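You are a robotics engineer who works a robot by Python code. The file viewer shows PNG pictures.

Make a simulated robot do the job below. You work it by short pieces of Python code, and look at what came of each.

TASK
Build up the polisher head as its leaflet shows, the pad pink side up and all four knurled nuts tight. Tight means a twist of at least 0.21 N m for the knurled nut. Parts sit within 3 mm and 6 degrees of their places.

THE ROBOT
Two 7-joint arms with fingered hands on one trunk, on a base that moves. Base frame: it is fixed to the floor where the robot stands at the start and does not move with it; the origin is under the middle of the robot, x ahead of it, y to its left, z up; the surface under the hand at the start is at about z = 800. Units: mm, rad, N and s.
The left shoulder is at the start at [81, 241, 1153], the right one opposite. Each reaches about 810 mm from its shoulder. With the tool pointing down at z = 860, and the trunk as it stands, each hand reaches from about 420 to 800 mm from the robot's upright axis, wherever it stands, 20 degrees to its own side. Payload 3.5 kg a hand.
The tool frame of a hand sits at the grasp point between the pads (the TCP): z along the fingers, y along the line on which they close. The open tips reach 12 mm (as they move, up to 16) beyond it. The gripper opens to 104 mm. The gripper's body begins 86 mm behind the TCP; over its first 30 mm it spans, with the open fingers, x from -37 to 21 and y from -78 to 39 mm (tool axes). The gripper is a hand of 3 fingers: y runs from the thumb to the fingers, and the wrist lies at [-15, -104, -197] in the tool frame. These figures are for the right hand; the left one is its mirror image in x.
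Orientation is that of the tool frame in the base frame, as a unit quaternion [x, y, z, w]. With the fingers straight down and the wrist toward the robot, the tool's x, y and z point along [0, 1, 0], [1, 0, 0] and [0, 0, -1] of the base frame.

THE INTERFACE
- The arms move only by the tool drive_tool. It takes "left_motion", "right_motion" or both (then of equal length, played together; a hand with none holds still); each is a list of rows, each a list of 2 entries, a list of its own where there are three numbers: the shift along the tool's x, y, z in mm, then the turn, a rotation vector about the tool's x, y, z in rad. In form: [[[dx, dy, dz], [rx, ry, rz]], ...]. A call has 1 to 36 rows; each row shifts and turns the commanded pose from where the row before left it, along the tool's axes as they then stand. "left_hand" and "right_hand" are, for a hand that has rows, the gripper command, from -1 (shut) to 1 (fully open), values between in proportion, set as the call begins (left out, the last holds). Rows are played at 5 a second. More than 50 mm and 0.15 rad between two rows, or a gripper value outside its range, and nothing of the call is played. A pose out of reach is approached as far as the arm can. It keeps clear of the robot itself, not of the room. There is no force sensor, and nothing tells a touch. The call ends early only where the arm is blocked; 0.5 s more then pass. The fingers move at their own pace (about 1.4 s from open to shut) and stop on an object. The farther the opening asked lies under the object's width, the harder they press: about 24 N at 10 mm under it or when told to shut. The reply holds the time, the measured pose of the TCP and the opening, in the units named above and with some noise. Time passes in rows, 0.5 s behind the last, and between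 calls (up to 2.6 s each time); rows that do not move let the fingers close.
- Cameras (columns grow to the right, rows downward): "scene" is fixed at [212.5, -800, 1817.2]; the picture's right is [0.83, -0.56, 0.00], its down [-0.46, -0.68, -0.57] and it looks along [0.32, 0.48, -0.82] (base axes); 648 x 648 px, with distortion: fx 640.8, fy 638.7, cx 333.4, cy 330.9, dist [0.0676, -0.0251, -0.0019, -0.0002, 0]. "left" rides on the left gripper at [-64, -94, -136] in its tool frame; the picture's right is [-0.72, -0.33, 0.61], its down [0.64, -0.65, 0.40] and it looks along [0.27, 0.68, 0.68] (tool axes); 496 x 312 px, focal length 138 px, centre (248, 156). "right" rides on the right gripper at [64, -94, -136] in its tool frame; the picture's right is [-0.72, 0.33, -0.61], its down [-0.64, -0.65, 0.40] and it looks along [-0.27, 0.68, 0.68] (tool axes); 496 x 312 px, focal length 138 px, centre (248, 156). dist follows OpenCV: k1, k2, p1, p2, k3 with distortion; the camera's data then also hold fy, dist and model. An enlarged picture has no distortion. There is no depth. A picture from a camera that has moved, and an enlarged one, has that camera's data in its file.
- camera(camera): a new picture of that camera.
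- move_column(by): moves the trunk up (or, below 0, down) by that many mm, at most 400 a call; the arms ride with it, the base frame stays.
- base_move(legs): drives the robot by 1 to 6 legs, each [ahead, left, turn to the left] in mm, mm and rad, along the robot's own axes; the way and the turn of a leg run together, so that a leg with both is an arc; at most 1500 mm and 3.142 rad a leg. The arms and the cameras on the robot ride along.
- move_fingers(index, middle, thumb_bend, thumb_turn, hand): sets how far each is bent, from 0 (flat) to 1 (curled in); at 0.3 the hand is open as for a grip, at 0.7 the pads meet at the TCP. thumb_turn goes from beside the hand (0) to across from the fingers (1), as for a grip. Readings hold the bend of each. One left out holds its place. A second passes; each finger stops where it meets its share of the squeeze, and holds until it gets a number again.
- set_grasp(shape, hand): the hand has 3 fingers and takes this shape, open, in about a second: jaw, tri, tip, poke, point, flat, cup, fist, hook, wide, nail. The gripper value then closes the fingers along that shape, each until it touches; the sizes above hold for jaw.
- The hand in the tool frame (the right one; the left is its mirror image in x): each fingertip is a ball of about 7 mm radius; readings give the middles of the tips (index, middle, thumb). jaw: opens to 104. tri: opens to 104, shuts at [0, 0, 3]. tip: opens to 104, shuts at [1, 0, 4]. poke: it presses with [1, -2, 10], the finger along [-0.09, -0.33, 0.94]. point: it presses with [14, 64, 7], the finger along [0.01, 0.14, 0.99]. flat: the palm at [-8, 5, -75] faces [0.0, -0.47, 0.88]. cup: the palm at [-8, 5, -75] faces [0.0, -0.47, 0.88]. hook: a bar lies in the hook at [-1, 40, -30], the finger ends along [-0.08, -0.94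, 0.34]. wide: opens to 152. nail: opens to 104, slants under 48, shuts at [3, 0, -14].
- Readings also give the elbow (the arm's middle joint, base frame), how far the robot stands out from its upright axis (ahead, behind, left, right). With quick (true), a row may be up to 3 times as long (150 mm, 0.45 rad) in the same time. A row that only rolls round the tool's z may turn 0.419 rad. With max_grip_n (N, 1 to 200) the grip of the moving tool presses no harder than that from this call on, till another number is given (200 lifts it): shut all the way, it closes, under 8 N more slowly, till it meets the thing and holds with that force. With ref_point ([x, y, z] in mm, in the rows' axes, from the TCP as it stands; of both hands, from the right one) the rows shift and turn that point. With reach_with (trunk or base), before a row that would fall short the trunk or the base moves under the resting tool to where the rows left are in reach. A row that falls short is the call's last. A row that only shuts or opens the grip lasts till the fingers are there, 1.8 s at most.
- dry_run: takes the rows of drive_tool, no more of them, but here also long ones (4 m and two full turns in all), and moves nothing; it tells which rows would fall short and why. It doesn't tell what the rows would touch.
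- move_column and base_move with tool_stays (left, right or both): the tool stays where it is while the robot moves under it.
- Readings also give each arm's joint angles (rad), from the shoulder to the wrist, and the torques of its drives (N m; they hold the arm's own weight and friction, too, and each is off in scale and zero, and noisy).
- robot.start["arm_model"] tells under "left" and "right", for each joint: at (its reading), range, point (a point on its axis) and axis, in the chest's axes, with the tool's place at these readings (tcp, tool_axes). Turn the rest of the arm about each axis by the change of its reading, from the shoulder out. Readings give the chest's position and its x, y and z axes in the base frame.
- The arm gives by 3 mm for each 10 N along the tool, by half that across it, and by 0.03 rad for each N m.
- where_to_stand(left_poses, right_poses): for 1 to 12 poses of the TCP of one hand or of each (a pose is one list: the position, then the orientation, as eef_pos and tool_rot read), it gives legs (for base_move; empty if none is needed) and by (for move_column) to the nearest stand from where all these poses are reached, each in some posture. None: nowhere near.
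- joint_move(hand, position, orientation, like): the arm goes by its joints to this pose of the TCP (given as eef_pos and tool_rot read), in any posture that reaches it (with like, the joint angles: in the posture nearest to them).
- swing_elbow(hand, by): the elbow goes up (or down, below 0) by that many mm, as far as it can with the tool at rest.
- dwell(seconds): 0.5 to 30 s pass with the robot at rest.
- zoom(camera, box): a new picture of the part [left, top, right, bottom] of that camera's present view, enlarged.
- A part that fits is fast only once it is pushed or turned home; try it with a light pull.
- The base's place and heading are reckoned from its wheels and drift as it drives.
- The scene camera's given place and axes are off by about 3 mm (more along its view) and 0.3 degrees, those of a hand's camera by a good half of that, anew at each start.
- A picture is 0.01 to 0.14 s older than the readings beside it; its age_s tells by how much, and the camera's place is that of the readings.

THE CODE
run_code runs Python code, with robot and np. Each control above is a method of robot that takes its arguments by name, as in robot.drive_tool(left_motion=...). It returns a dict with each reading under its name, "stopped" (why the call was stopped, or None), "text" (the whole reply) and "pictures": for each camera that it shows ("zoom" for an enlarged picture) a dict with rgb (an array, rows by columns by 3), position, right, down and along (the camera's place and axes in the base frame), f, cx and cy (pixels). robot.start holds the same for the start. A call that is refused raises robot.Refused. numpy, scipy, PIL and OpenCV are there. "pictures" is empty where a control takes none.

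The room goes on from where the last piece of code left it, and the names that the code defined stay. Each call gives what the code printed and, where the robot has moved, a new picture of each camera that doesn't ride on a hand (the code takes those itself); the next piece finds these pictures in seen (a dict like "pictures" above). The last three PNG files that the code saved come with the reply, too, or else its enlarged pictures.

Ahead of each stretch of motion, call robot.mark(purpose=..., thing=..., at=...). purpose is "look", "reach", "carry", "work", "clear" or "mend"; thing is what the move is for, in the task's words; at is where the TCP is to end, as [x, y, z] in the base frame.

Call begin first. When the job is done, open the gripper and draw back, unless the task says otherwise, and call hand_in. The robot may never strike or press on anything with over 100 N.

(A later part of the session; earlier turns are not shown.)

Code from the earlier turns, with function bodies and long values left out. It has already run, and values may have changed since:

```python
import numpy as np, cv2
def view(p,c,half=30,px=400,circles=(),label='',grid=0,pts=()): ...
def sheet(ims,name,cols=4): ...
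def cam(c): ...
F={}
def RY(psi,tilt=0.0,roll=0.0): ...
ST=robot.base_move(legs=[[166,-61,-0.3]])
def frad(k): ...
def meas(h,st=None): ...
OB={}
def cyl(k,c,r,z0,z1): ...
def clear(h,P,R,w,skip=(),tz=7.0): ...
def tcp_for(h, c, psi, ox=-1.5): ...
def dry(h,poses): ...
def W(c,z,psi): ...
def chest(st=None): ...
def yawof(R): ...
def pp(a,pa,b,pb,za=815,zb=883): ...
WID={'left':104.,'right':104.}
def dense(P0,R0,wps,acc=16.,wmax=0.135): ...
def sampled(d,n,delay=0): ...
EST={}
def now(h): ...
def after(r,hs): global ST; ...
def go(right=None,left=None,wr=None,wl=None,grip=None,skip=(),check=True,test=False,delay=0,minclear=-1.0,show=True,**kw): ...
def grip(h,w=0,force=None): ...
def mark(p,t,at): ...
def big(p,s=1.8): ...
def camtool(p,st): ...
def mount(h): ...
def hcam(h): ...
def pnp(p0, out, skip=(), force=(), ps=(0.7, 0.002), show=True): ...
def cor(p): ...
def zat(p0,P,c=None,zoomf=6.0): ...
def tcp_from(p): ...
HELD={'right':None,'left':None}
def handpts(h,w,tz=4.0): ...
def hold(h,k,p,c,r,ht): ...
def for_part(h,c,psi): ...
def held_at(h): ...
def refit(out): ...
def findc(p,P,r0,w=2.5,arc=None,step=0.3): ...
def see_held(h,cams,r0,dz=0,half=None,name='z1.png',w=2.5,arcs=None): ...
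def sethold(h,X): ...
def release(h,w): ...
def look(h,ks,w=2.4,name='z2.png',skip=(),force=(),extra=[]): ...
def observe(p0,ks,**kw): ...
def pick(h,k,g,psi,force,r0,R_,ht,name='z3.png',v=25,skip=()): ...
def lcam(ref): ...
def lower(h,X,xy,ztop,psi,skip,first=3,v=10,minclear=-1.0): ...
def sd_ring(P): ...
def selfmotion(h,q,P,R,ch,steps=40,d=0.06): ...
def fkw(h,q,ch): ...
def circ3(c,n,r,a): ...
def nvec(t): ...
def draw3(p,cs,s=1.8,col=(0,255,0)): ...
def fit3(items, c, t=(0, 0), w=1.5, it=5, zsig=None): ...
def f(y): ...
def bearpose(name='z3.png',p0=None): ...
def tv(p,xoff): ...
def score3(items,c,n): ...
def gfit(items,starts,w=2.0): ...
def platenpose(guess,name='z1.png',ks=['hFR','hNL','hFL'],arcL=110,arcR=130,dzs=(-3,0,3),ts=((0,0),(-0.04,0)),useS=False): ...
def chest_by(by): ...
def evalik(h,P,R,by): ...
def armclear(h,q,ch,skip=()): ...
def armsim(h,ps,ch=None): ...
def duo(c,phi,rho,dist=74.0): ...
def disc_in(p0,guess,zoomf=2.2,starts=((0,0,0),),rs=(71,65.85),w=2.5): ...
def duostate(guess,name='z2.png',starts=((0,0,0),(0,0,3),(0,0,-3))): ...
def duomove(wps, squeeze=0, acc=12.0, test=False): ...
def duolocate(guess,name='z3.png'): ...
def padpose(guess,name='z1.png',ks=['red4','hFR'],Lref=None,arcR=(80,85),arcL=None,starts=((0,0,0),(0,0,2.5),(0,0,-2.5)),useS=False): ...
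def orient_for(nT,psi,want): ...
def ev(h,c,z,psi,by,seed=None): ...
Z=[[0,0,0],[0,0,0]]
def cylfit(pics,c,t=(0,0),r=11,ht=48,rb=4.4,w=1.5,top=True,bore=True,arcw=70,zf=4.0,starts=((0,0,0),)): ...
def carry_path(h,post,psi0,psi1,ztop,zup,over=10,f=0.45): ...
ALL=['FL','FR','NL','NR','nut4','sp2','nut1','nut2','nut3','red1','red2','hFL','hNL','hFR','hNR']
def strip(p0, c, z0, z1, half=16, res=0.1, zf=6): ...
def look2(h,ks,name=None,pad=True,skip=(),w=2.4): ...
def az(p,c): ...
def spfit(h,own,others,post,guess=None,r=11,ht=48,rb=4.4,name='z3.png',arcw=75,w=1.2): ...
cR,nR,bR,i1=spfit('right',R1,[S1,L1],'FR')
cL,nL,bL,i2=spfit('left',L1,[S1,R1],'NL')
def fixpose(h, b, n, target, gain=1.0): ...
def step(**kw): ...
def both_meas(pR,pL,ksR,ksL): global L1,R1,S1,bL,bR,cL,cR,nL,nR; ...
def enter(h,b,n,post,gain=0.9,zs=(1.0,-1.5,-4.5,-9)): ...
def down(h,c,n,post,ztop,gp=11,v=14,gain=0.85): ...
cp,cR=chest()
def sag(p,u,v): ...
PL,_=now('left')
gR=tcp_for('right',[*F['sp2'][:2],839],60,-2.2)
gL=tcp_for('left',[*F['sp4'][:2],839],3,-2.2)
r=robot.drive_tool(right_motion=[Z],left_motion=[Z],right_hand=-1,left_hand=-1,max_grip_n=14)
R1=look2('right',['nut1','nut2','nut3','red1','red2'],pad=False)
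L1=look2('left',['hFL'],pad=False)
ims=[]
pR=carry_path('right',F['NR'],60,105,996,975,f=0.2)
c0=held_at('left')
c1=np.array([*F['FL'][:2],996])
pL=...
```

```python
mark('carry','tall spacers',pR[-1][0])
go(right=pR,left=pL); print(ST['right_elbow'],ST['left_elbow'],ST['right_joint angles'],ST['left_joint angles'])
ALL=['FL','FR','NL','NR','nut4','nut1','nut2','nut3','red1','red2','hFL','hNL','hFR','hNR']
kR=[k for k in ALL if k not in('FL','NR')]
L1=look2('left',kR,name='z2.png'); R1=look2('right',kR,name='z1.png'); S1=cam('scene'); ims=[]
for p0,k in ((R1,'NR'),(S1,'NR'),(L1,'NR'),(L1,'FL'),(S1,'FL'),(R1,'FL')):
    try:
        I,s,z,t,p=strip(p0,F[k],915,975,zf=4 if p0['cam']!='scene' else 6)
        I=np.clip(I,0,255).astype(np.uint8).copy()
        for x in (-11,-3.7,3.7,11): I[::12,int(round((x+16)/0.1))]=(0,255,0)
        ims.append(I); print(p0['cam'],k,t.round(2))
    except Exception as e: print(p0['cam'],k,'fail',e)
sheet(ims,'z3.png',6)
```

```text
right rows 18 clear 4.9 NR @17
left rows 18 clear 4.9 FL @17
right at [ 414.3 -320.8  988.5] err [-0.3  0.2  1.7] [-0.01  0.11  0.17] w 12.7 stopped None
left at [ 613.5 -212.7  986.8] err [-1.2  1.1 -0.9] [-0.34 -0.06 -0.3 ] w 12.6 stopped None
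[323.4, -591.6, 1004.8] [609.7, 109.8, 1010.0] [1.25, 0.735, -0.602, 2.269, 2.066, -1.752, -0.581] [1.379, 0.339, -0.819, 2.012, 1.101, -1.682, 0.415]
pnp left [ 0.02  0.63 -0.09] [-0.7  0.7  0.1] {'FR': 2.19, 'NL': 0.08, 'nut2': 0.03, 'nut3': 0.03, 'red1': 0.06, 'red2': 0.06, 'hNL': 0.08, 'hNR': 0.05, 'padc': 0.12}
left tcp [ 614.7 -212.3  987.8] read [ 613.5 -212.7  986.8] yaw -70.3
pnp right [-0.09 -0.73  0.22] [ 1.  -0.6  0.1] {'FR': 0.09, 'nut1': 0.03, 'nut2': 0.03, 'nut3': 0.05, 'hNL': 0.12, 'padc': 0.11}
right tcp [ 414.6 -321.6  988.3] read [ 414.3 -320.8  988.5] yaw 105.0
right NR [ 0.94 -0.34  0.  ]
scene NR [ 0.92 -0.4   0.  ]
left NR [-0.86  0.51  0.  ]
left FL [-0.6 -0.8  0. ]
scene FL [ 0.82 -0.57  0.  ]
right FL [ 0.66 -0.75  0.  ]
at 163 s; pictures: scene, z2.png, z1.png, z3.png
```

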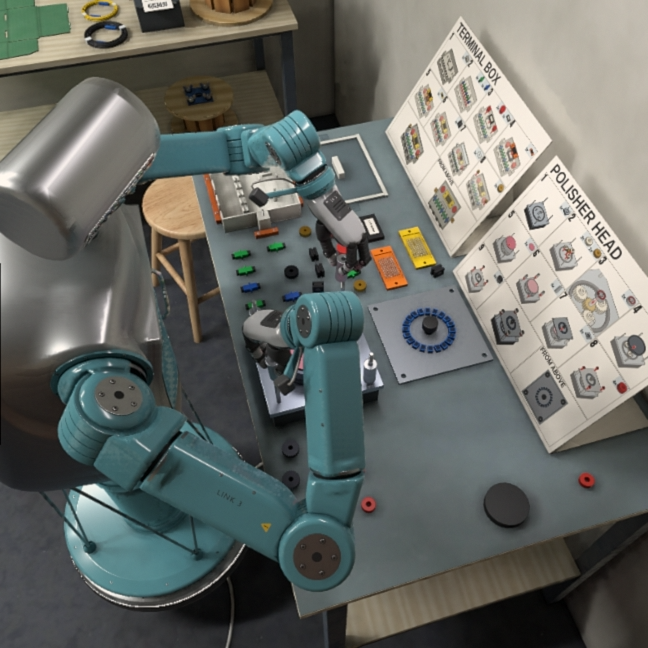

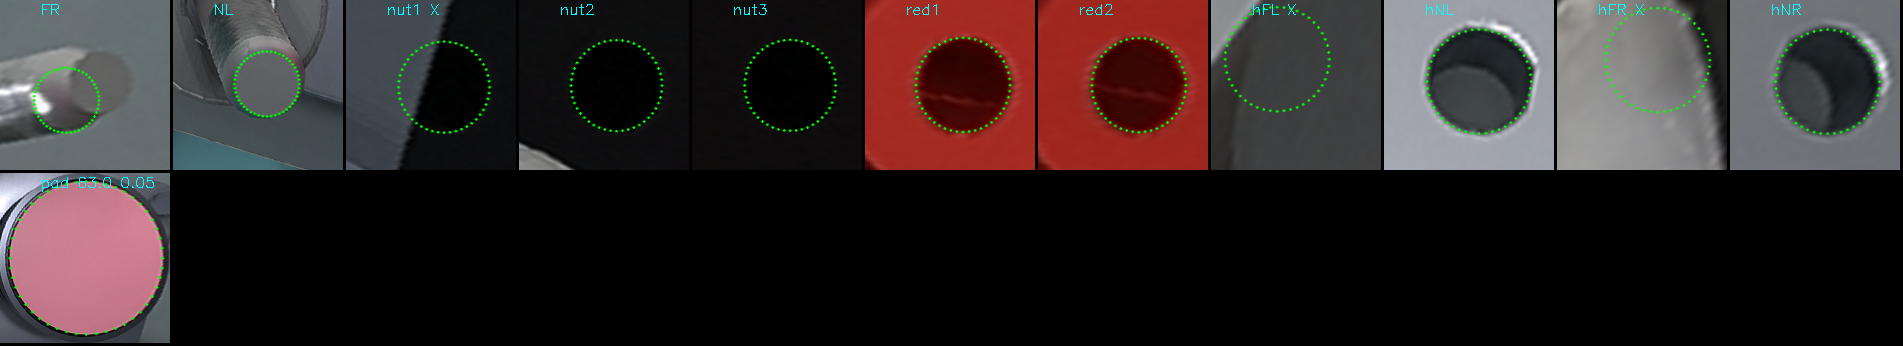

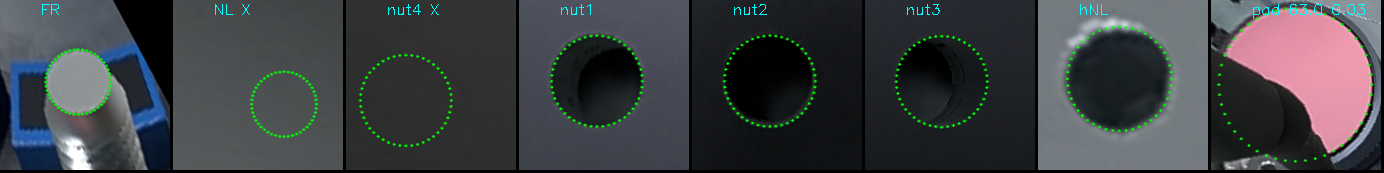

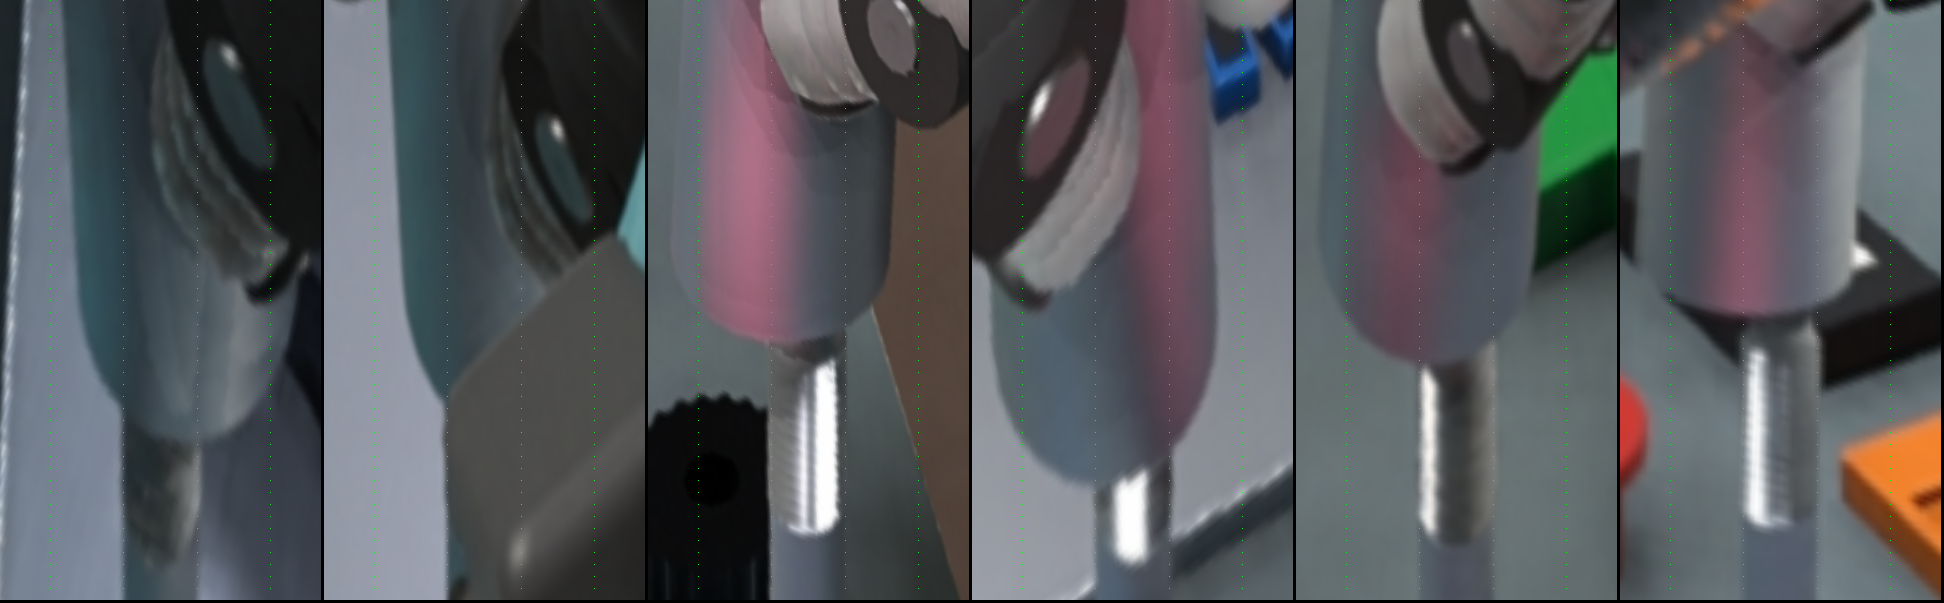

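```python
def spfit(h,own,others,post,guess=None,r=11,ht=48,rb=4.4,arcw=75,w=1.2,tilts=(0,0.04,-0.04)):
    c=held_at(h) if guess is None else guess
    p=zat(own,c-[0,0,ht/2],zoomf=4); items=[(p,r,0,None),(p,rb,0,None),(p,r,-ht,(az(p,c),arcw))]
    for q0 in others:
        q=zat(q0,c-[0,0,ht],zoomf=6 if q0['cam']=='scene' else 4); items.append((q,r,-ht,(az(q,c),arcw)))
    c,n,e=gfit(items,[(c+11*np.array([a,b,0])*0,(a,b)) for a in tilts for b in tilts],w=w); b=c-ht*n
    print(h,'top',c.round(2),'n',n.round(3),'e %.2f'%e,'bottom-post',(b-F[post]).round(2)); ims=[]
    for q0 in [own]+others:
        I,s,z,t,q=strip(q0,F[post],b[2]-32,b[2]+18,zf=6 if q0['cam']=='scene' else 4); I=np.clip(I,0,255).astype(np.uint8).copy()
        for x in (-3.7,3.7): I[::12,int(round((x+16)/0.1))]=(0,255,255)
        C=circ3(b,n,r,np.radians(az(q,b)+np.arange(-90,91,10))); D=C-q['position']; nn=np.array([t[1],-t[0],0]); X=q['position']+D*(((F[post]-q['position'])@nn)/(D@nn))[:,None]
        for x in X: cv2.circle(I,(int(round(((x-F[post])@t+16)/0.1)),int(round((z[0]-x[2])/0.1))),1,(0,255,0),-1)
        ims.append(I)
    return c,n,b,ims
def meas2():
    global R1,L1,S1,cR,nR,bR,cL,nL,bL
    L1=look2('left',[k for k in kR if k not in('FR','hFL','hFR','nut1')]); R1=look2('right',['FR','nut1','nut2','nut3','hNL']); S1=cam('scene')
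    cR,nR,bR,i1=spfit('right',R1,[L1],'NR'); cL,nL,bL,i2=spfit('left',L1,[S1,R1],'FL'); sheet(i1+i2,'z3.png',6)
    sethold('right',cR); sethold('left',cL)
meas2()
```

```text
pnp left [-0.05  0.65 -0.21] [-0.6  0.5  0.1] {'NL': 0.08, 'nut2': 0.01, 'red1': 0.07, 'red2': 0.04, 'hNL': 0.03, 'hNR': 0.03, 'padc': 0.1}
left tcp [ 614.6 -212.2  987.7] read [ 613.5 -212.7  986.8] yaw -70.3
pnp right [-0.09 -0.74  0.21] [ 1.  -0.6  0.1] {'FR': 0.09, 'nut1': 0.03, 'nut2': 0.03, 'nut3': 0.05, 'hNL': 0.12, 'padc': 0.11}
right tcp [ 414.6 -321.6  988.3] read [ 414.3 -320.8  988.5] yaw 105.0
right top [ 417.33 -321.07  998.23] n [-0.052  0.01   0.999] e 0.06 bottom-post [ 2.39 -1.38  7.22]
left top [ 617.67 -213.29  996.6 ] n [ 0.011 -0.053  0.999] e 0.07 bottom-post [-0.61  4.14  5.6 ]
at 163 s; pictures: z3.png
```

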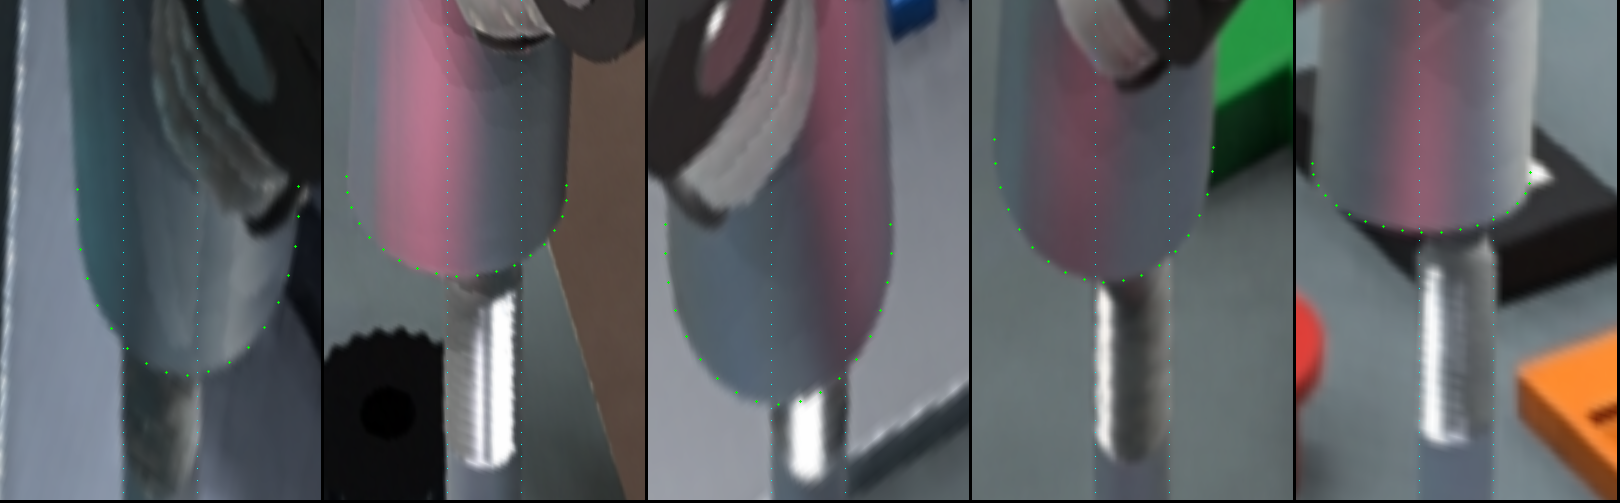

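```python
tR=fixpose('right',bR,nR,F['NR']+[0,0,2.0],0.95); tL=fixpose('left',bL,nL,F['FL']+[0,0,2.0],0.95)
mark('carry','tall spacers',tR[0])
step(right=[tR],left=[tL]); meas2()
```

```text
right at [ 413.8 -320.8  983.3] err [-0.6 -0.1  0. ] None
left at [ 613.8 -215.1  983.4] err [-1.  -1.  -0.7] None
pnp left [ 1.85  0.64 -0.09] [-0.7 -0.3 -1. ] {'NL': 0.05, 'nut2': 0.1, 'nut3': 0.09, 'red1': 0.02, 'red2': 0.06, 'hNL': 0.07, 'hNR': 0.11, 'padc': 0.24}
left tcp [ 614.5 -214.   984.1] read [ 613.8 -215.1  983.4] yaw -70.3
pnp right [ 0.63 -0.87  0.55] [-1.3 -0.3 -0.3] {'nut1': 0.07, 'nut2': 0.15, 'nut3': 0.12, 'hNL': 0.06, 'padc': 0.15}
right tcp [ 414.2 -321.   982.6] read [ 413.8 -320.8  983.3] yaw 105.0
right top [ 417.29 -320.44  992.42] n [-0.006  0.001  1.   ] e 0.06 bottom-post [ 0.12 -0.32  1.34]
left top [ 617.45 -214.27  993.27] n [-0.028 -0.002  1.   ] e 0.09 bottom-post [1.07 0.69 2.22]
at 164 s; pictures: scene, z3.png
```

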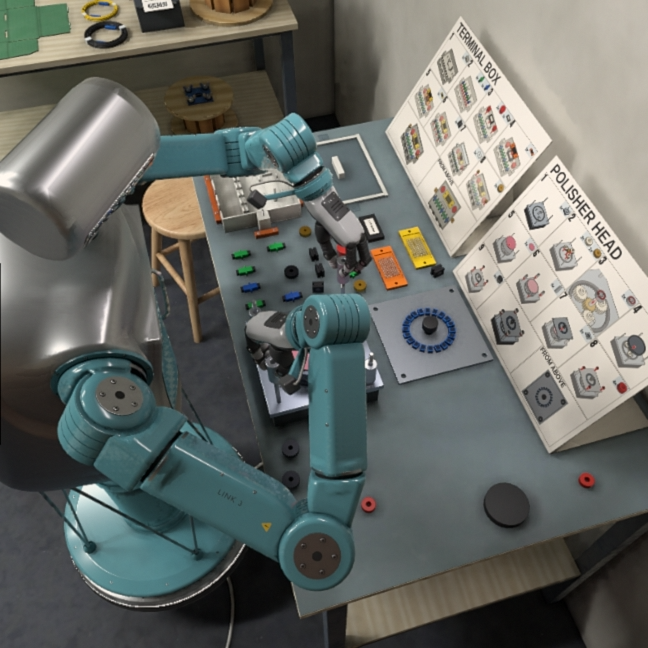

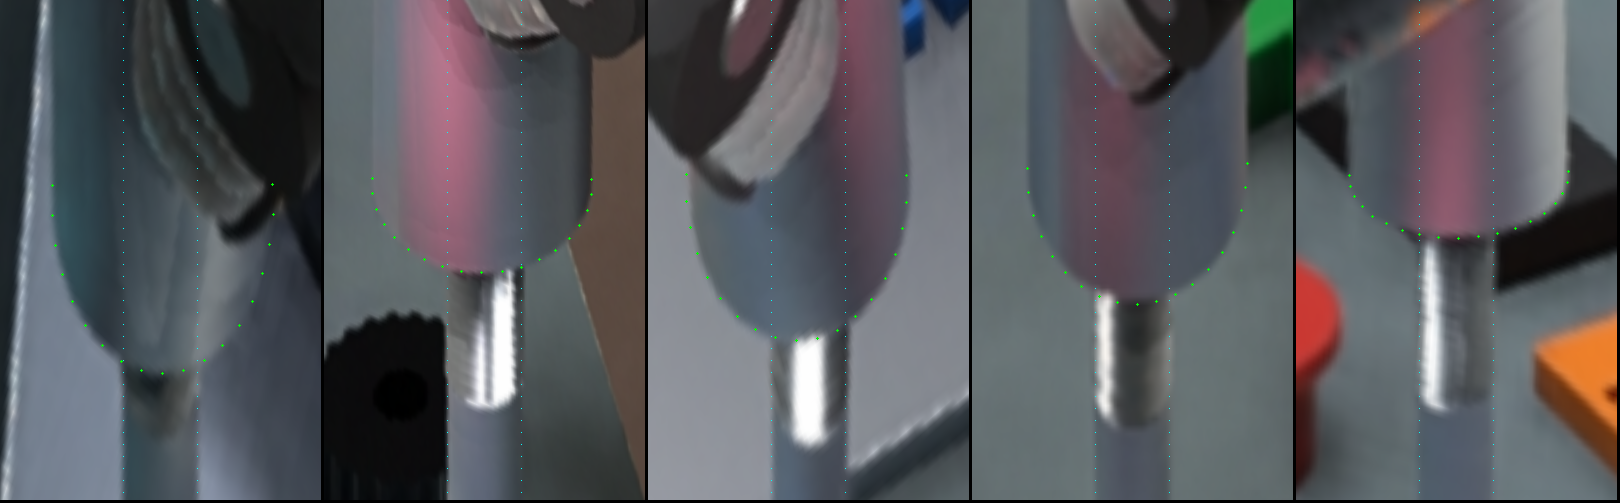

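```python
mark('carry','tall spacers',tR[0]-[0,0,80])
c0R,c0L=HELD['right']['c'].copy(),HELD['left']['c'].copy()
step(right=enter('right',bR,nR,'NR',zs=(0.3,-1.5,-4.5,-9)),left=enter('left',bL,nL,'FL',zs=(1.2,-1.0,-4.5,-9)))
meas2(); print('slip',(HELD['right']['c']-c0R).round(2),(HELD['left']['c']-c0L).round(2))
```

```text
right at [ 413.  -320.3  970.3] err [-1.1  0.4 -2. ] None
left at [ 613.2 -215.8  972.7] err [-1.4 -1.3 -0.3] None
pnp left [-0.36  1.17 -0.5 ] [-0.6  0.9 -0.6] {'NL': 0.16, 'nut2': 0.01, 'nut3': 0.06, 'red1': 0.11, 'red2': 0.05, 'hNL': 0.1, 'hNR': 0.08, 'padc': 0.05}
left tcp [ 614.7 -215.1  973.4] read [ 613.2 -215.8  972.7] yaw -70.2
pnp right [ 0.39 -0.93  0.71] [-0.8  0.3 -0.8] {'nut1': 0.11, 'nut2': 0.06, 'nut3': 0.02, 'hNL': 0.08, 'padc': 0.45}
right tcp [ 413.7 -319.8  971. ] read [ 413.  -320.3  970.3] yaw 105.0
right top [ 416.8  -319.33  980.9 ] n [-0.011  0.004  1.   ] e 0.06 bottom-post [ -0.16   0.65 -10.17]
left top [ 617.91 -215.28  982.61] n [-0.     0.003  1.   ] e 0.08 bottom-post [ 0.18 -0.52 -8.46]
slip [ 0.02 -0.04 -0.12] [-0.03 -0.06 -0.11]
at 165 s; pictures: scene, z3.png
```

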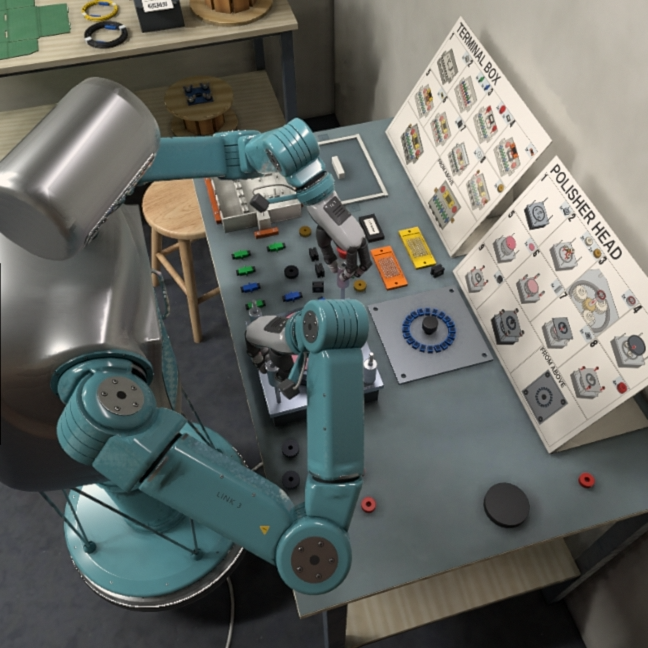

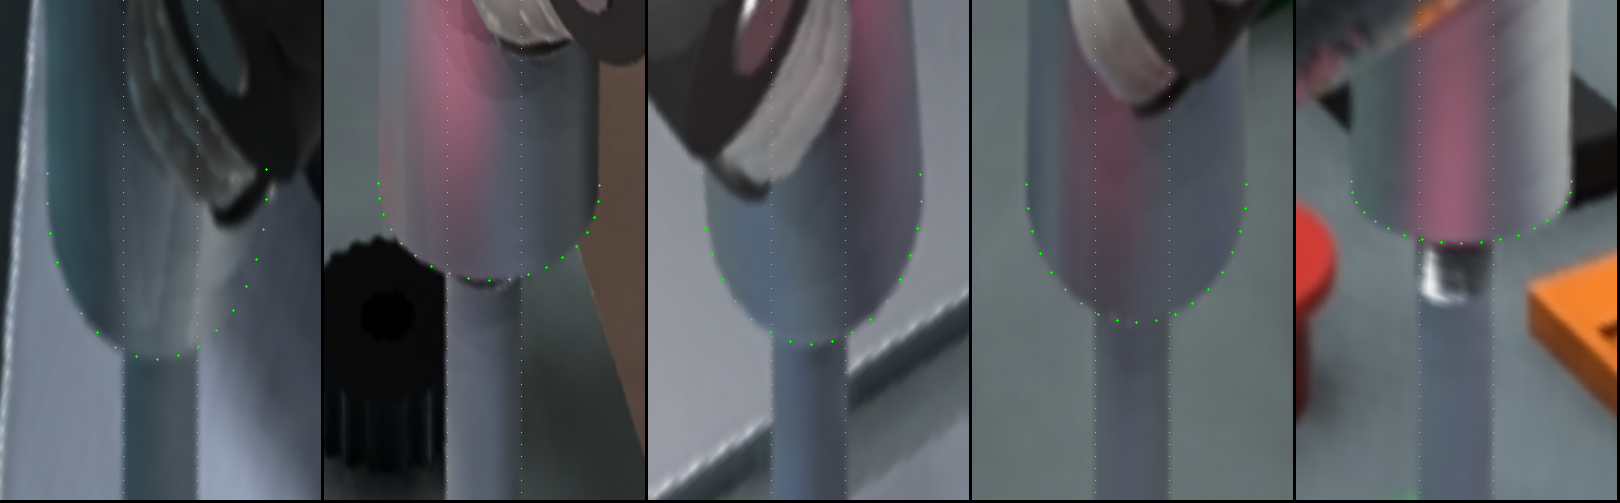

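```python
dR=down('right',cR,nR,'NR',913.0); dL=down('left',cL,nL,'FL',913.0)
mark('carry','tall spacers',dR[-1][0])
go(right=dR,left=dL,skip=['NR','FL','base'])
mark('clear','tall spacers',dR[-1][0])
r=robot.drive_tool(right_motion=[Z],left_motion=[Z],right_hand=-1+2*44/152,left_hand=-1+2*46/104); after(r,0)
HELD['right']=HELD['left']=None; WID['right']=44; WID['left']=46
cyl('sNR',F['NR'],11,864,912.1); cyl('sFL',F['FL'],11,864,912.1)
L1=look2('left',['NL','nut2','nut3','red1','red2','hNL','hNR'],name='z2.png'); R1=look2('right',['FR','nut1','nut2','nut3','hNL','red1']); ims=[]
for p0,k in ((R1,'NR'),(L1,'FL')):
    c,n,e,ps=cylfit([p0],np.array([*F[k][:2],912.1]),bore=False); print(k,(c-F[k])[:2].round(2),c[2].round(2),n.round(3),'e %.2f'%e); ims.append(draw3(ps[0],[(c,n,11),(c-48*n,n,11)]))
sheet(ims+[big(R1),big(L1)],'z3.png',2); print(ST['right_elbow'],ST['left_elbow'])
```

```text
right rows 7 clear 23.3 platen @6
left rows 7 clear 25.1 platen @5
right at [ 413.6 -320.9  903.9] err [-0.6 -0.4  0.8] [0.08 0.02 0.01] w 12.8 stopped None
left at [ 613.1 -218.3  903. ] err [-1.5 -3.6 -0.8] [ 0.02 -0.11 -0.07] w 13.0 stopped None
pnp left [0.24 1.04 0.39] [ 0.  -1.3 -1.4] {'nut3': 0.1, 'red1': 3.66, 'red2': 0.06, 'hNR': 0.16, 'padc': 0.11}
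left tcp [ 613.7 -216.8  903.3] read [ 613.4 -218.5  902.5] yaw -70.1
pnp right [ 0.02 -1.01  0.09] [-0.7 -1.8 -1.8] {'nut1': 0.1, 'nut2': 0.11, 'padc': 0.08}
right tcp [ 414.4 -321.   903.6] read [ 413.5 -320.8  903.9] yaw 105.0
NR [0.62 2.33] 910.19 [-0.002  0.02   1.   ] e 0.10
FL [ 2.05 -1.9 ] 910.12 [-0.001 -0.002  1.   ] e 0.08
[288.3, -587.9, 962.7] [578.3, 138.0, 954.1]
at 169 s; pictures: scene, z2.png, z3.png
```

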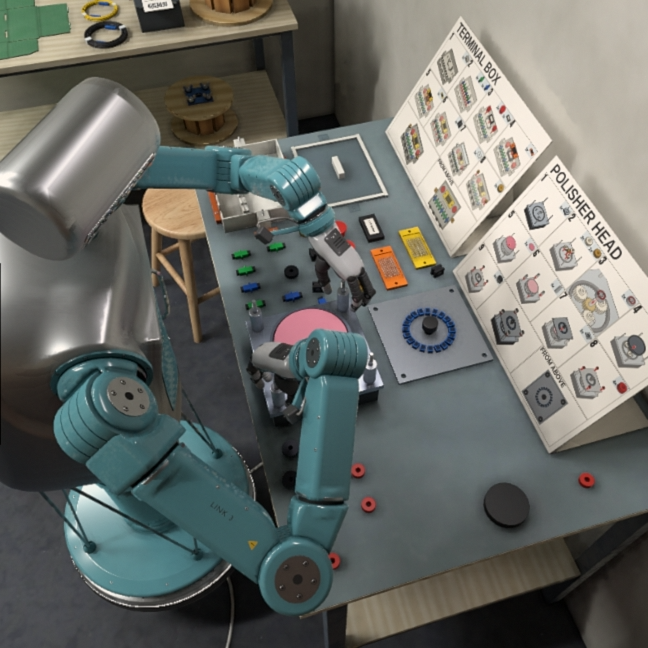

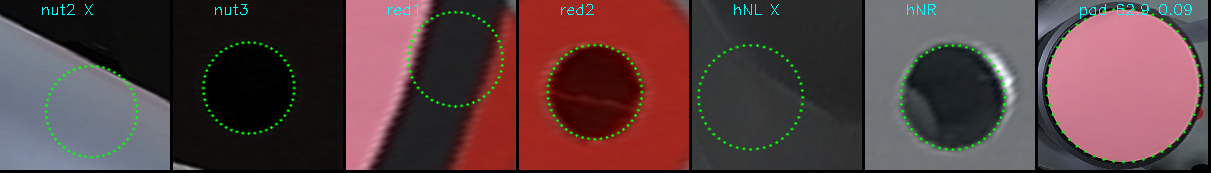

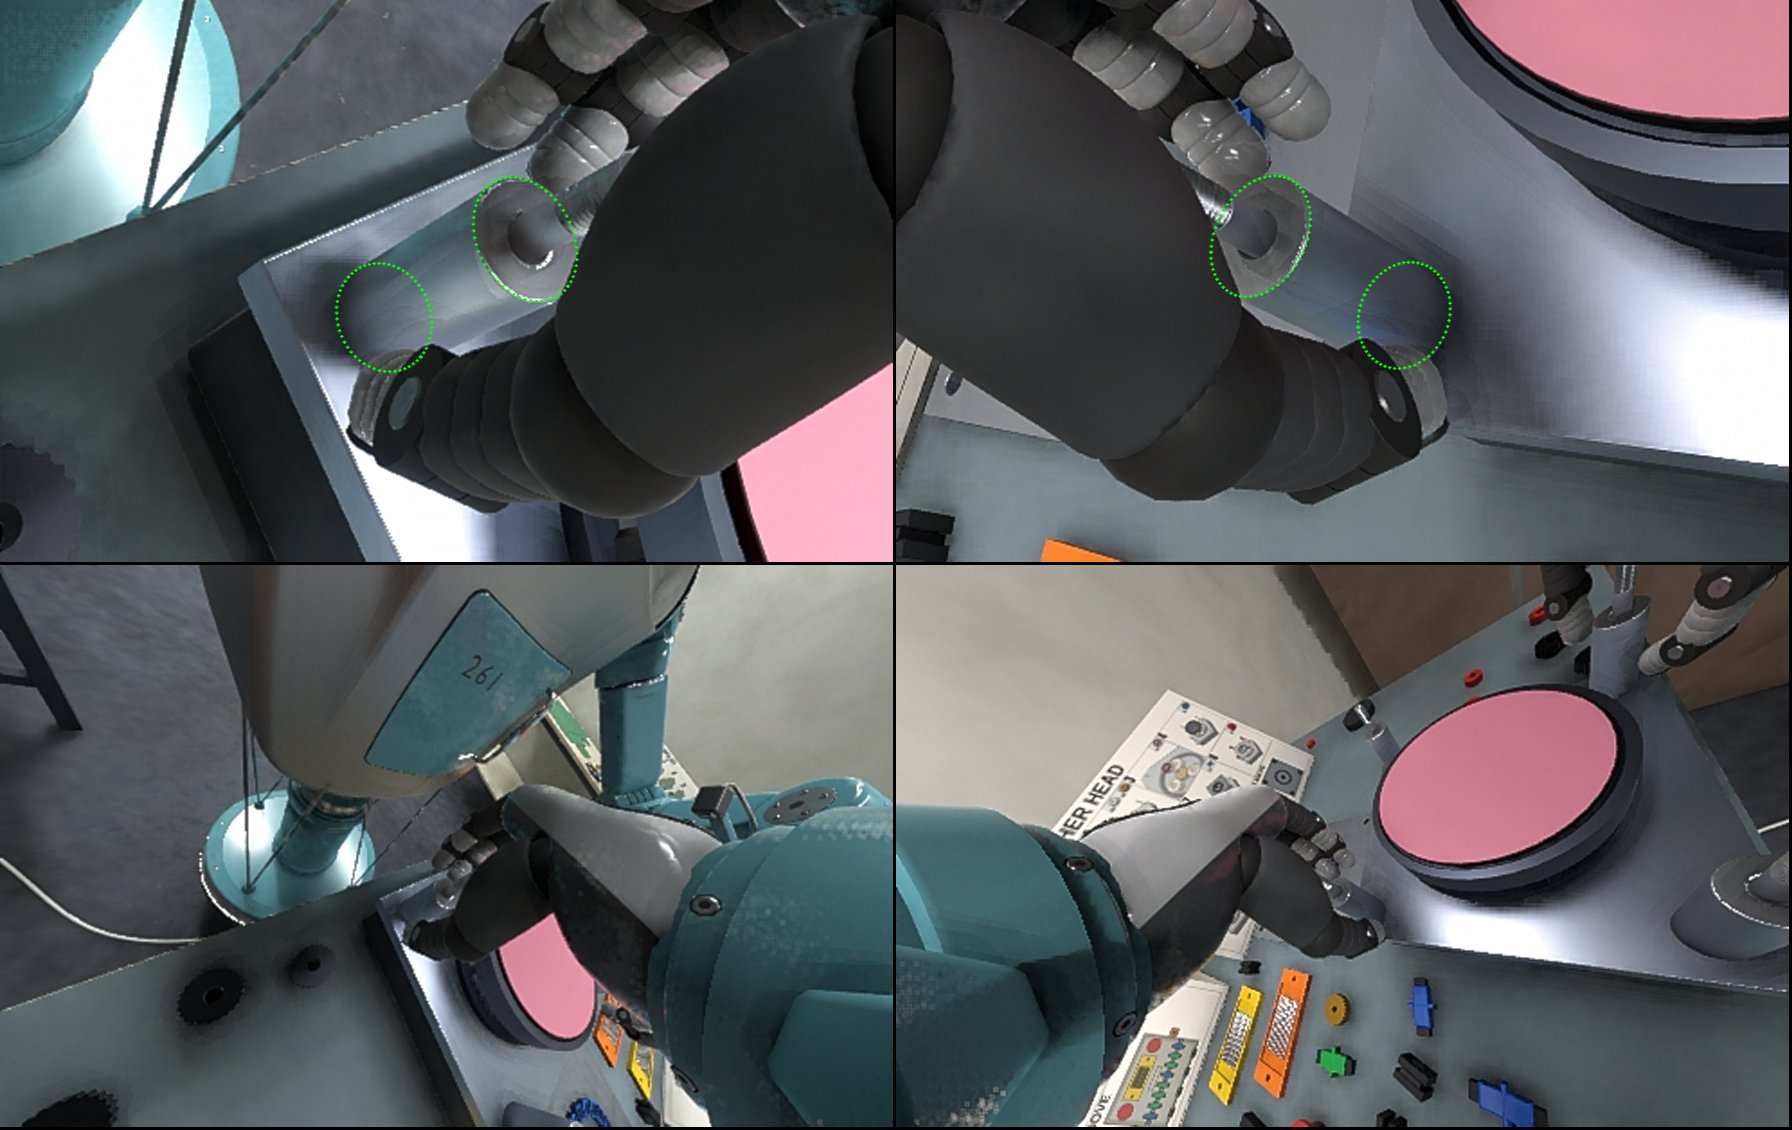

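```python
PR,_=now('right'); PL,_=now('left')
KN=np.array([*np.mean([F[k][:2] for k in ('hFL','hFR','hNL','hNR')],0),838.5]); print(KN)
gL=tcp_for('left',[KN[0],KN[1],885],-70,-2.2); gR=np.array([585,-525,1000.])
pR=[(PR+[0,0,74],RY(105),30,14),(gR,RY(55),40)]
pL=[(PL+[0,0,74],RY(-70),30,14),(gL+[-20,15,80],RY(-70),40,50),(gL,RY(-70),25)]
mark('reach','top plate',gL)
go(right=pR,left=pL,wl=52)
print(ST['right_elbow'],ST['left_elbow'],ST['left_joint angles'],armclear('left',np.array(ST['left_joint angles']),chest()))
ALL=['FL','FR','NL','NR','nut4','nut1','nut2','nut3','red1','red2','hFL','hNL','hFR','hNR']
L1=look2('left',ALL,name='z2.png'); R1=look2('right',ALL,name='z1.png'); S1=cam('scene')
sheet([big(R1),big(L1),big(zat(L1,KN-[0,0,15],zoomf=4)),big(zat(R1,KN-[0,0,15],zoomf=5))],'z3.png',2)
```

```text
[ 747.81797869 -318.09616685  838.5       ]
right rows 12 clear 11.2 sNR @0
left rows 12 clear 14.7 sFL @0
right at [ 588.1 -525.8 1000.7] err [ 3.1 -0.8  0.7] [0.21 0.29 0.45] w 43.6 stopped None
left at [ 744.6 -316.7  888. ] err [-1.2  2.1  3. ] [-0.25  0.07  0.04] w 51.2 stopped None
[306.9, -611.7, 1043.8] [591.8, 21.1, 1008.5] [1.395, 0.051, -0.923, 1.145, 0.967, -1.265, -0.073] (np.float64(103.2493840217196), 'FL')
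pnp left [ 0.09 -0.19  0.19] [-0.8 -0.3 -1.1] {'red1': 0.12, 'hFL': 0.12, 'hNL': 0.13, 'hFR': 0.07, 'hNR': 0.1, 'padc': 2.71}
left tcp [ 745.6 -316.1  887.6] read [ 744.6 -316.7  888. ] yaw -70.0
pnp right [-0.14 -0.82 -0.76] [-1.3 -0.5 -0.2] {'NR': 0.2, 'nut1': 0.07, 'nut2': 0.06, 'nut3': 0.07, 'red1': 0.12, 'red2': 0.13, 'hFL': 0.17, 'hNL': 0.13, 'hNR': 0.37, 'padc': 0.2}
right tcp [ 587.1 -524.9 1000.6] read [ 588.1 -525.8 1000.7] yaw 55.4
at 172 s; pictures: scene, z2.png, z1.png, z3.png
```

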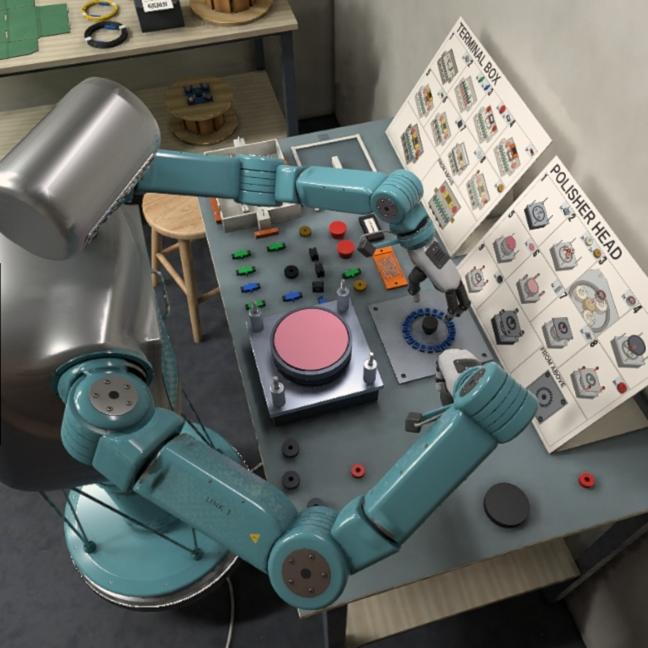

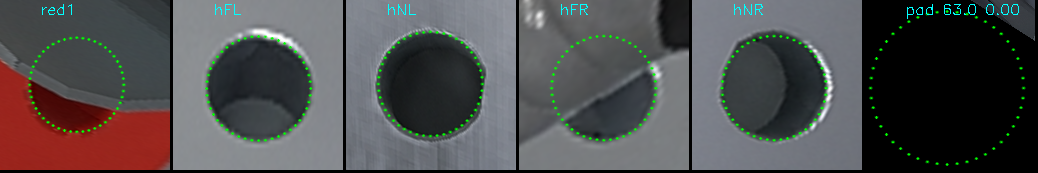

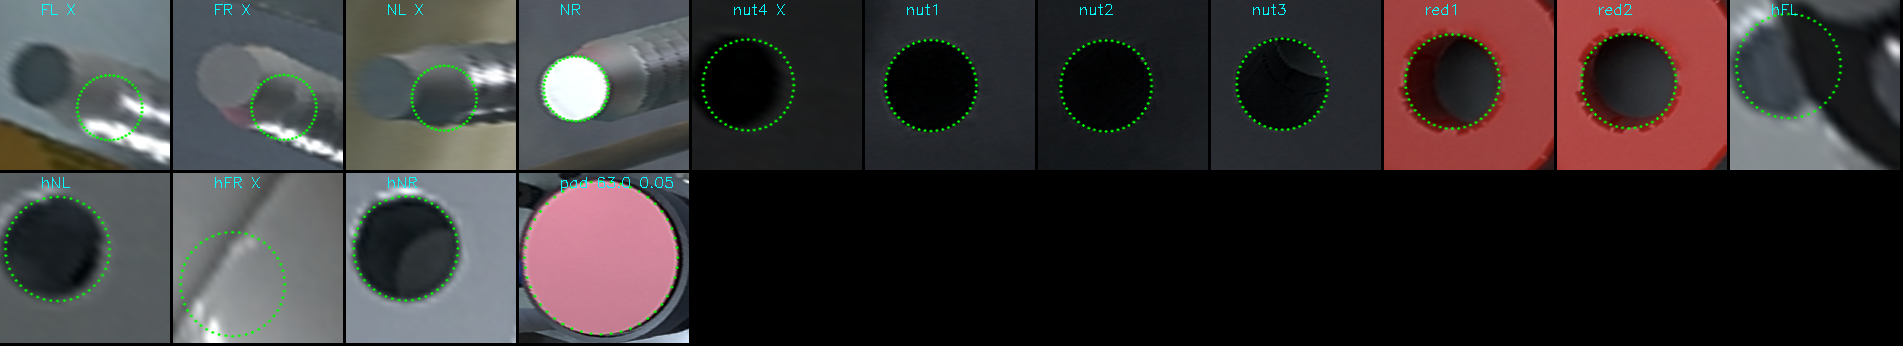

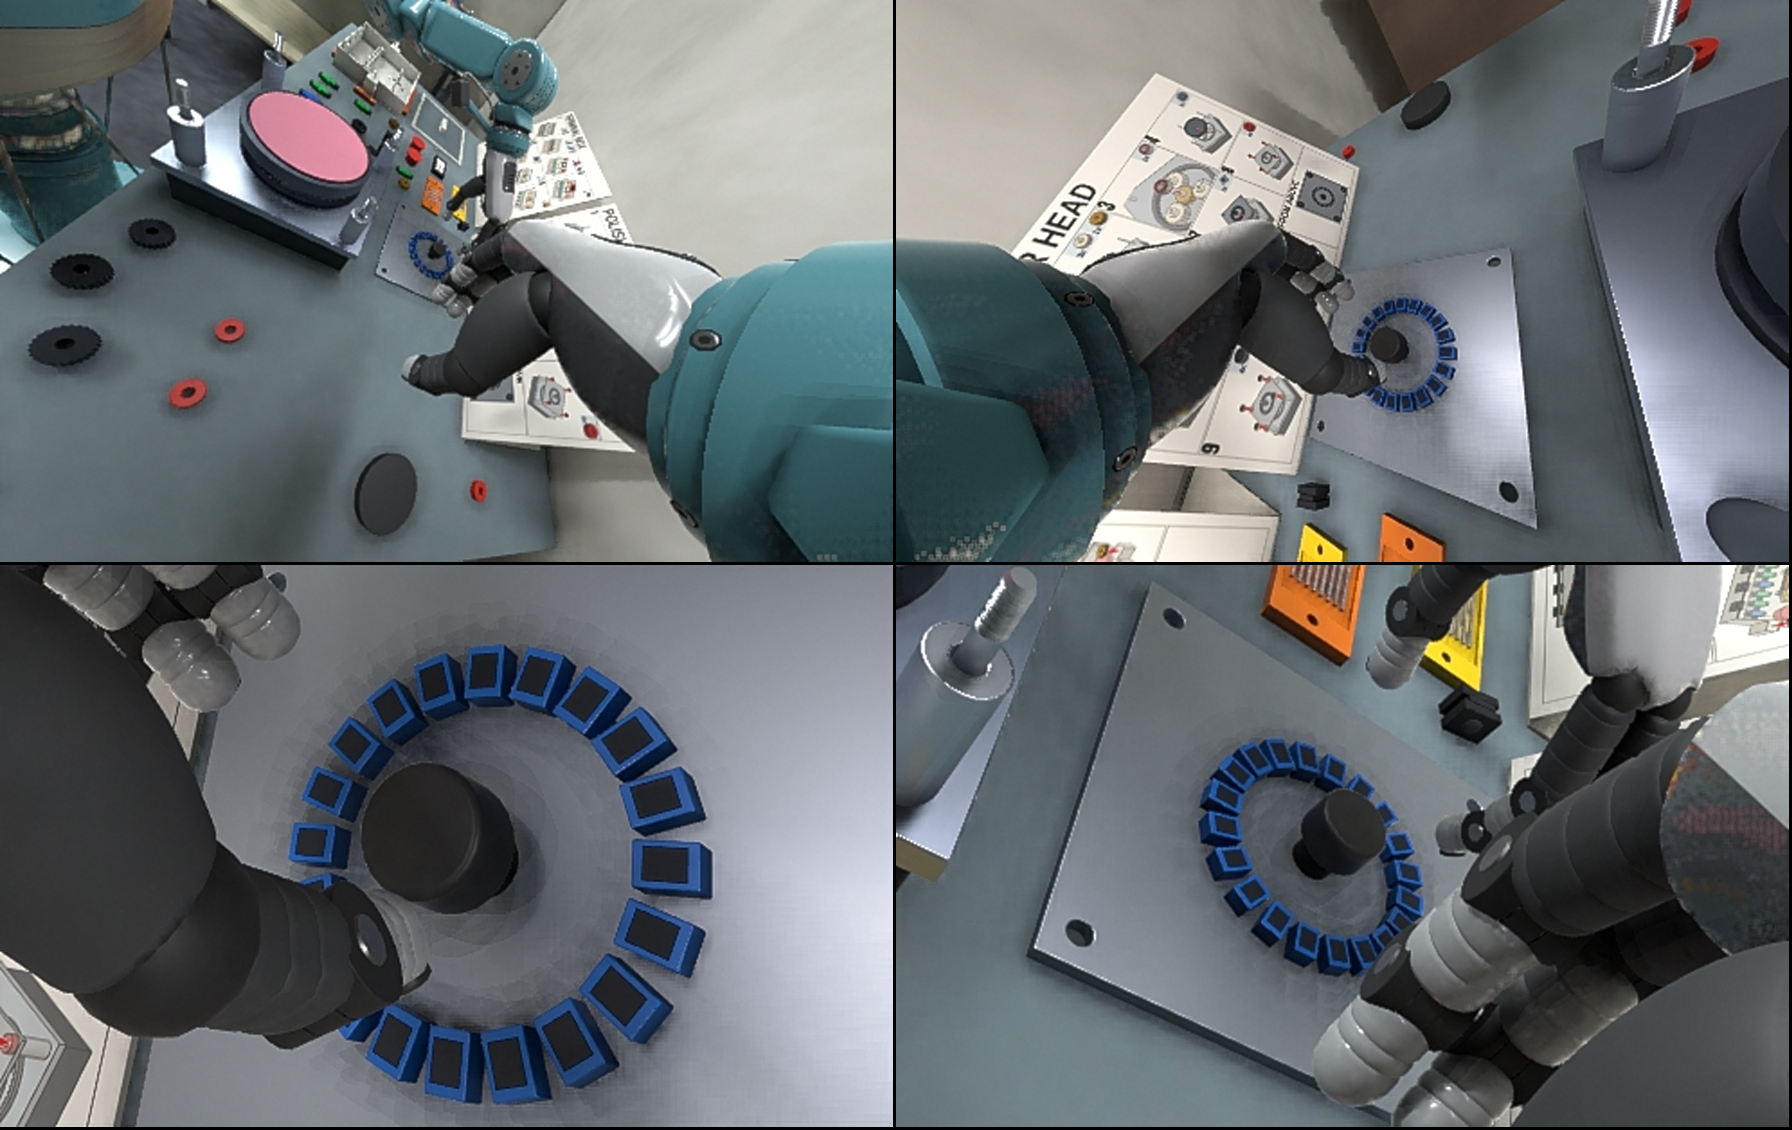

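```python
S1=cam('scene'); ims=[]
for k in ('FL','FR','NL','NR'):
    p=zat(S1,F[k]); c,r,e=findc(p,F[k],3.05,1.5); p2=zat(R1,F[k]); c2,r2,e2=findc(p2,F[k],3.05,1.2)
    print(k,'scene',(c-F[k]).round(2),'%.2f %.2f'%(r,e),'right',(c2-F[k]).round(2),'%.2f %.2f'%(r2,e2)); ims+=[view(p,F[k],8,200,circles=[(c,3.05)]),view(p2,F[k],8,200,circles=[(c2,3.05)])]
sheet(ims,'z1.png',8)
L1=look2('left',['hFL','hNL','hFR','hNR'],pad=False)
up=np.array([0,0,1.]); pl=zat(L1,KN-[0,0,10],zoomf=6); pr=zat(R1,KN-[0,0,10],zoomf=6)
sheet([draw3(p,[(KN,up,13),(KN-[0,0,1.5],up,14),(KN-[0,0,18],up,14)]) for p in (pl,pr)],'z3.png',2)
gL=tcp_for('left',[KN[0],KN[1],833],-70,-2.2)
go(left=[(gL,RY(-70),12)],skip=['tpk'],test=True)
```

```text
FL scene [0.03 0.05 0.  ] 3.03 0.05 right [-0.06  0.53  0.  ] 3.03 0.08
FR scene [0.03 0.08 0.  ] 3.02 0.03 right [0.22 0.51 0.  ] 3.02 0.07
NL scene [0.02 0.07 0.  ] 2.99 0.08 right [-0.25  0.64  0.  ] 3.05 0.07
NR scene [0.01 0.06 0.  ] 3.02 0.04 right [-0.12  0.39  0.  ] 3.02 0.05
pnp left [ 0.17 -0.13  0.13] [-0.5 -0.2 -0.5] {'hFL': 0.05, 'hFR': 0.07, 'hNR': 0.09}
left tcp [ 745.6 -316.1  887.5] read [ 744.6 -316.7  888. ] yaw -70.1
left rows 6 clear 5.8 tpc @5
every row is in reach
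left fingertips at the last pose, as now bent (base frame): [[751.0, -354.0, 826.0], [767.0, -348.0, 826.0], [733.0, -289.0, 827.0]]
at 172 s; pictures: scene, z1.png, z3.png
```

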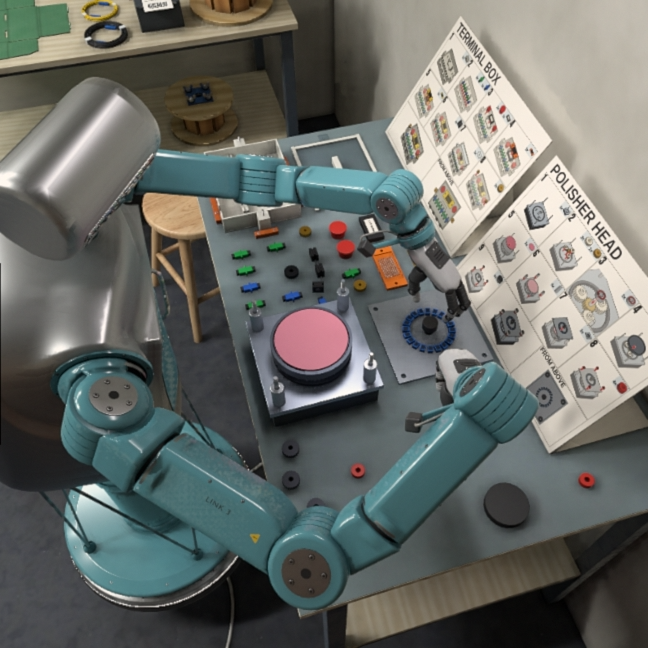

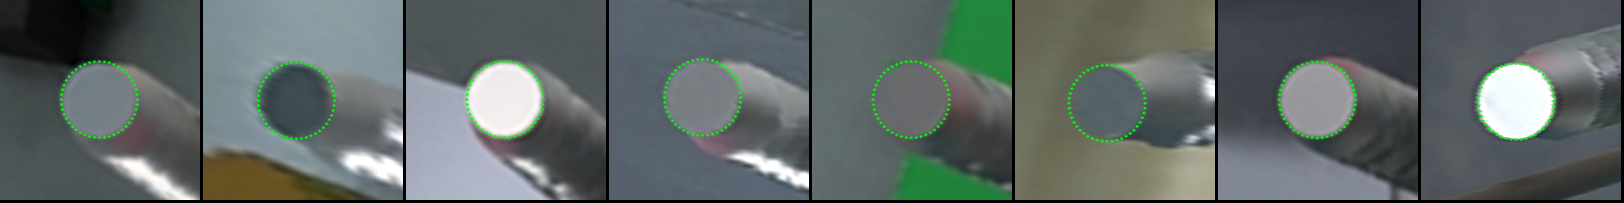

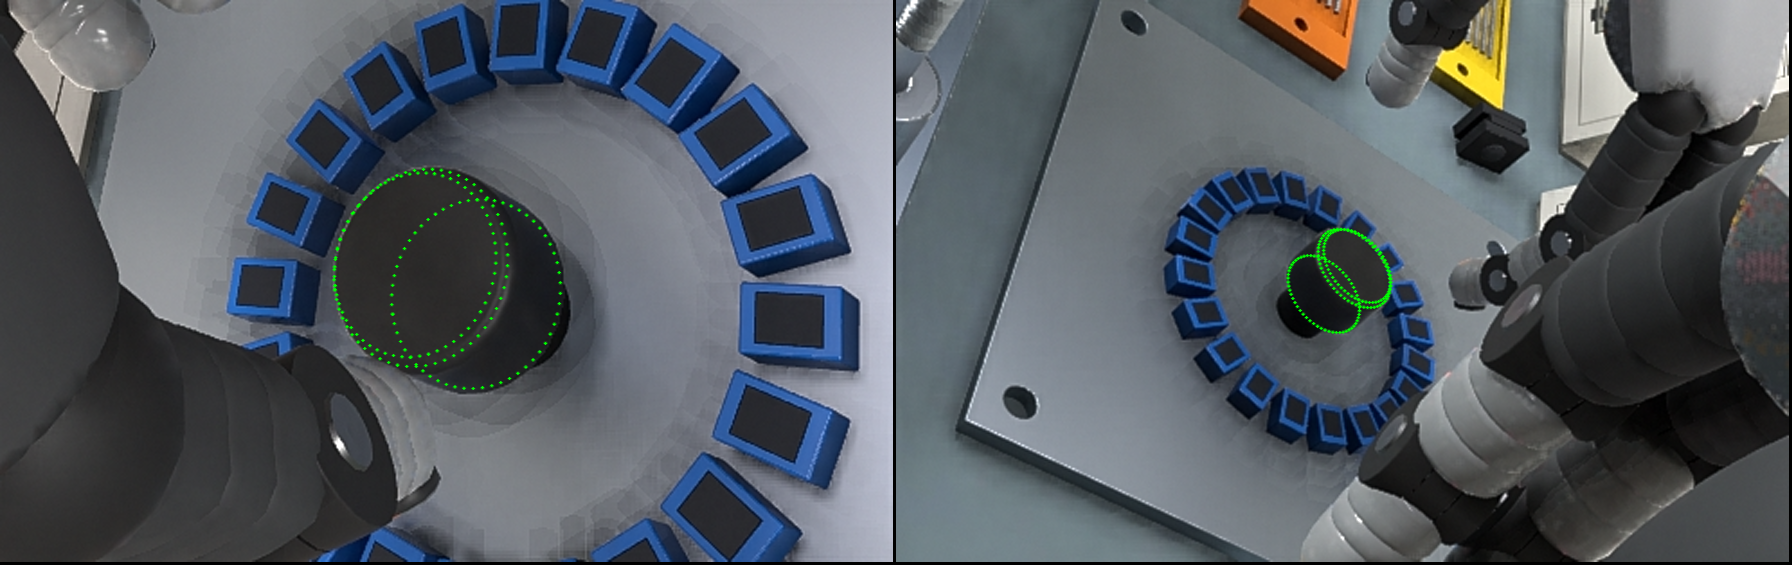

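```python
gL=tcp_for('left',[KN[0],KN[1],833],-70,-2.2)
cl=clear('left',gL,RY(-70),52,['tpk','tpc','tp']); camp=gL+RY(-70)@np.array([-64,-94,-136]); print(cl,camp.round(0),np.linalg.norm(camp-F['FL']).round(0))
if cl[0]>14:
    mark('reach','top plate',gL)
    go(left=[(gL,RY(-70),12)],skip=['tpk'])
    L1=look2('left',['hFL','hNL','hFR','hNR'],pad=False,name='z2.png'); P,R=now('left'); print((R.T@(KN-P)).round(2),ST['left_elbow'])
    R2=lcam(R1); sheet([big(zat(L1,KN-[0,0,10],zoomf=4)),big(zat(R2,F['FL'],zoomf=3))],'z3.png',2)
```

```text
(np.float64(29.833252696221628), 'FL') [ 653. -252.  969.] 58.0
left rows 6 clear 5.8 tpc @5
left at [ 743.9 -321.5  830.2] err [-1.9 -2.7 -2.8] [ 0.27 -0.19  0.04] w 51.2 stopped None
pnp left [0.83 0.24 0.05] [-0.8 -1.2  0.4] {'hFL': 0.02, 'hNL': 0.04, 'hNR': 0.08}
left tcp [ 745.4 -319.2  830.2] read [ 743.9 -321.5  830.2] yaw -70.0
[ 2.67 -0.23 -8.28] [580.8, 18.3, 980.1]
at 173 s; pictures: scene, z2.png, z3.png
```

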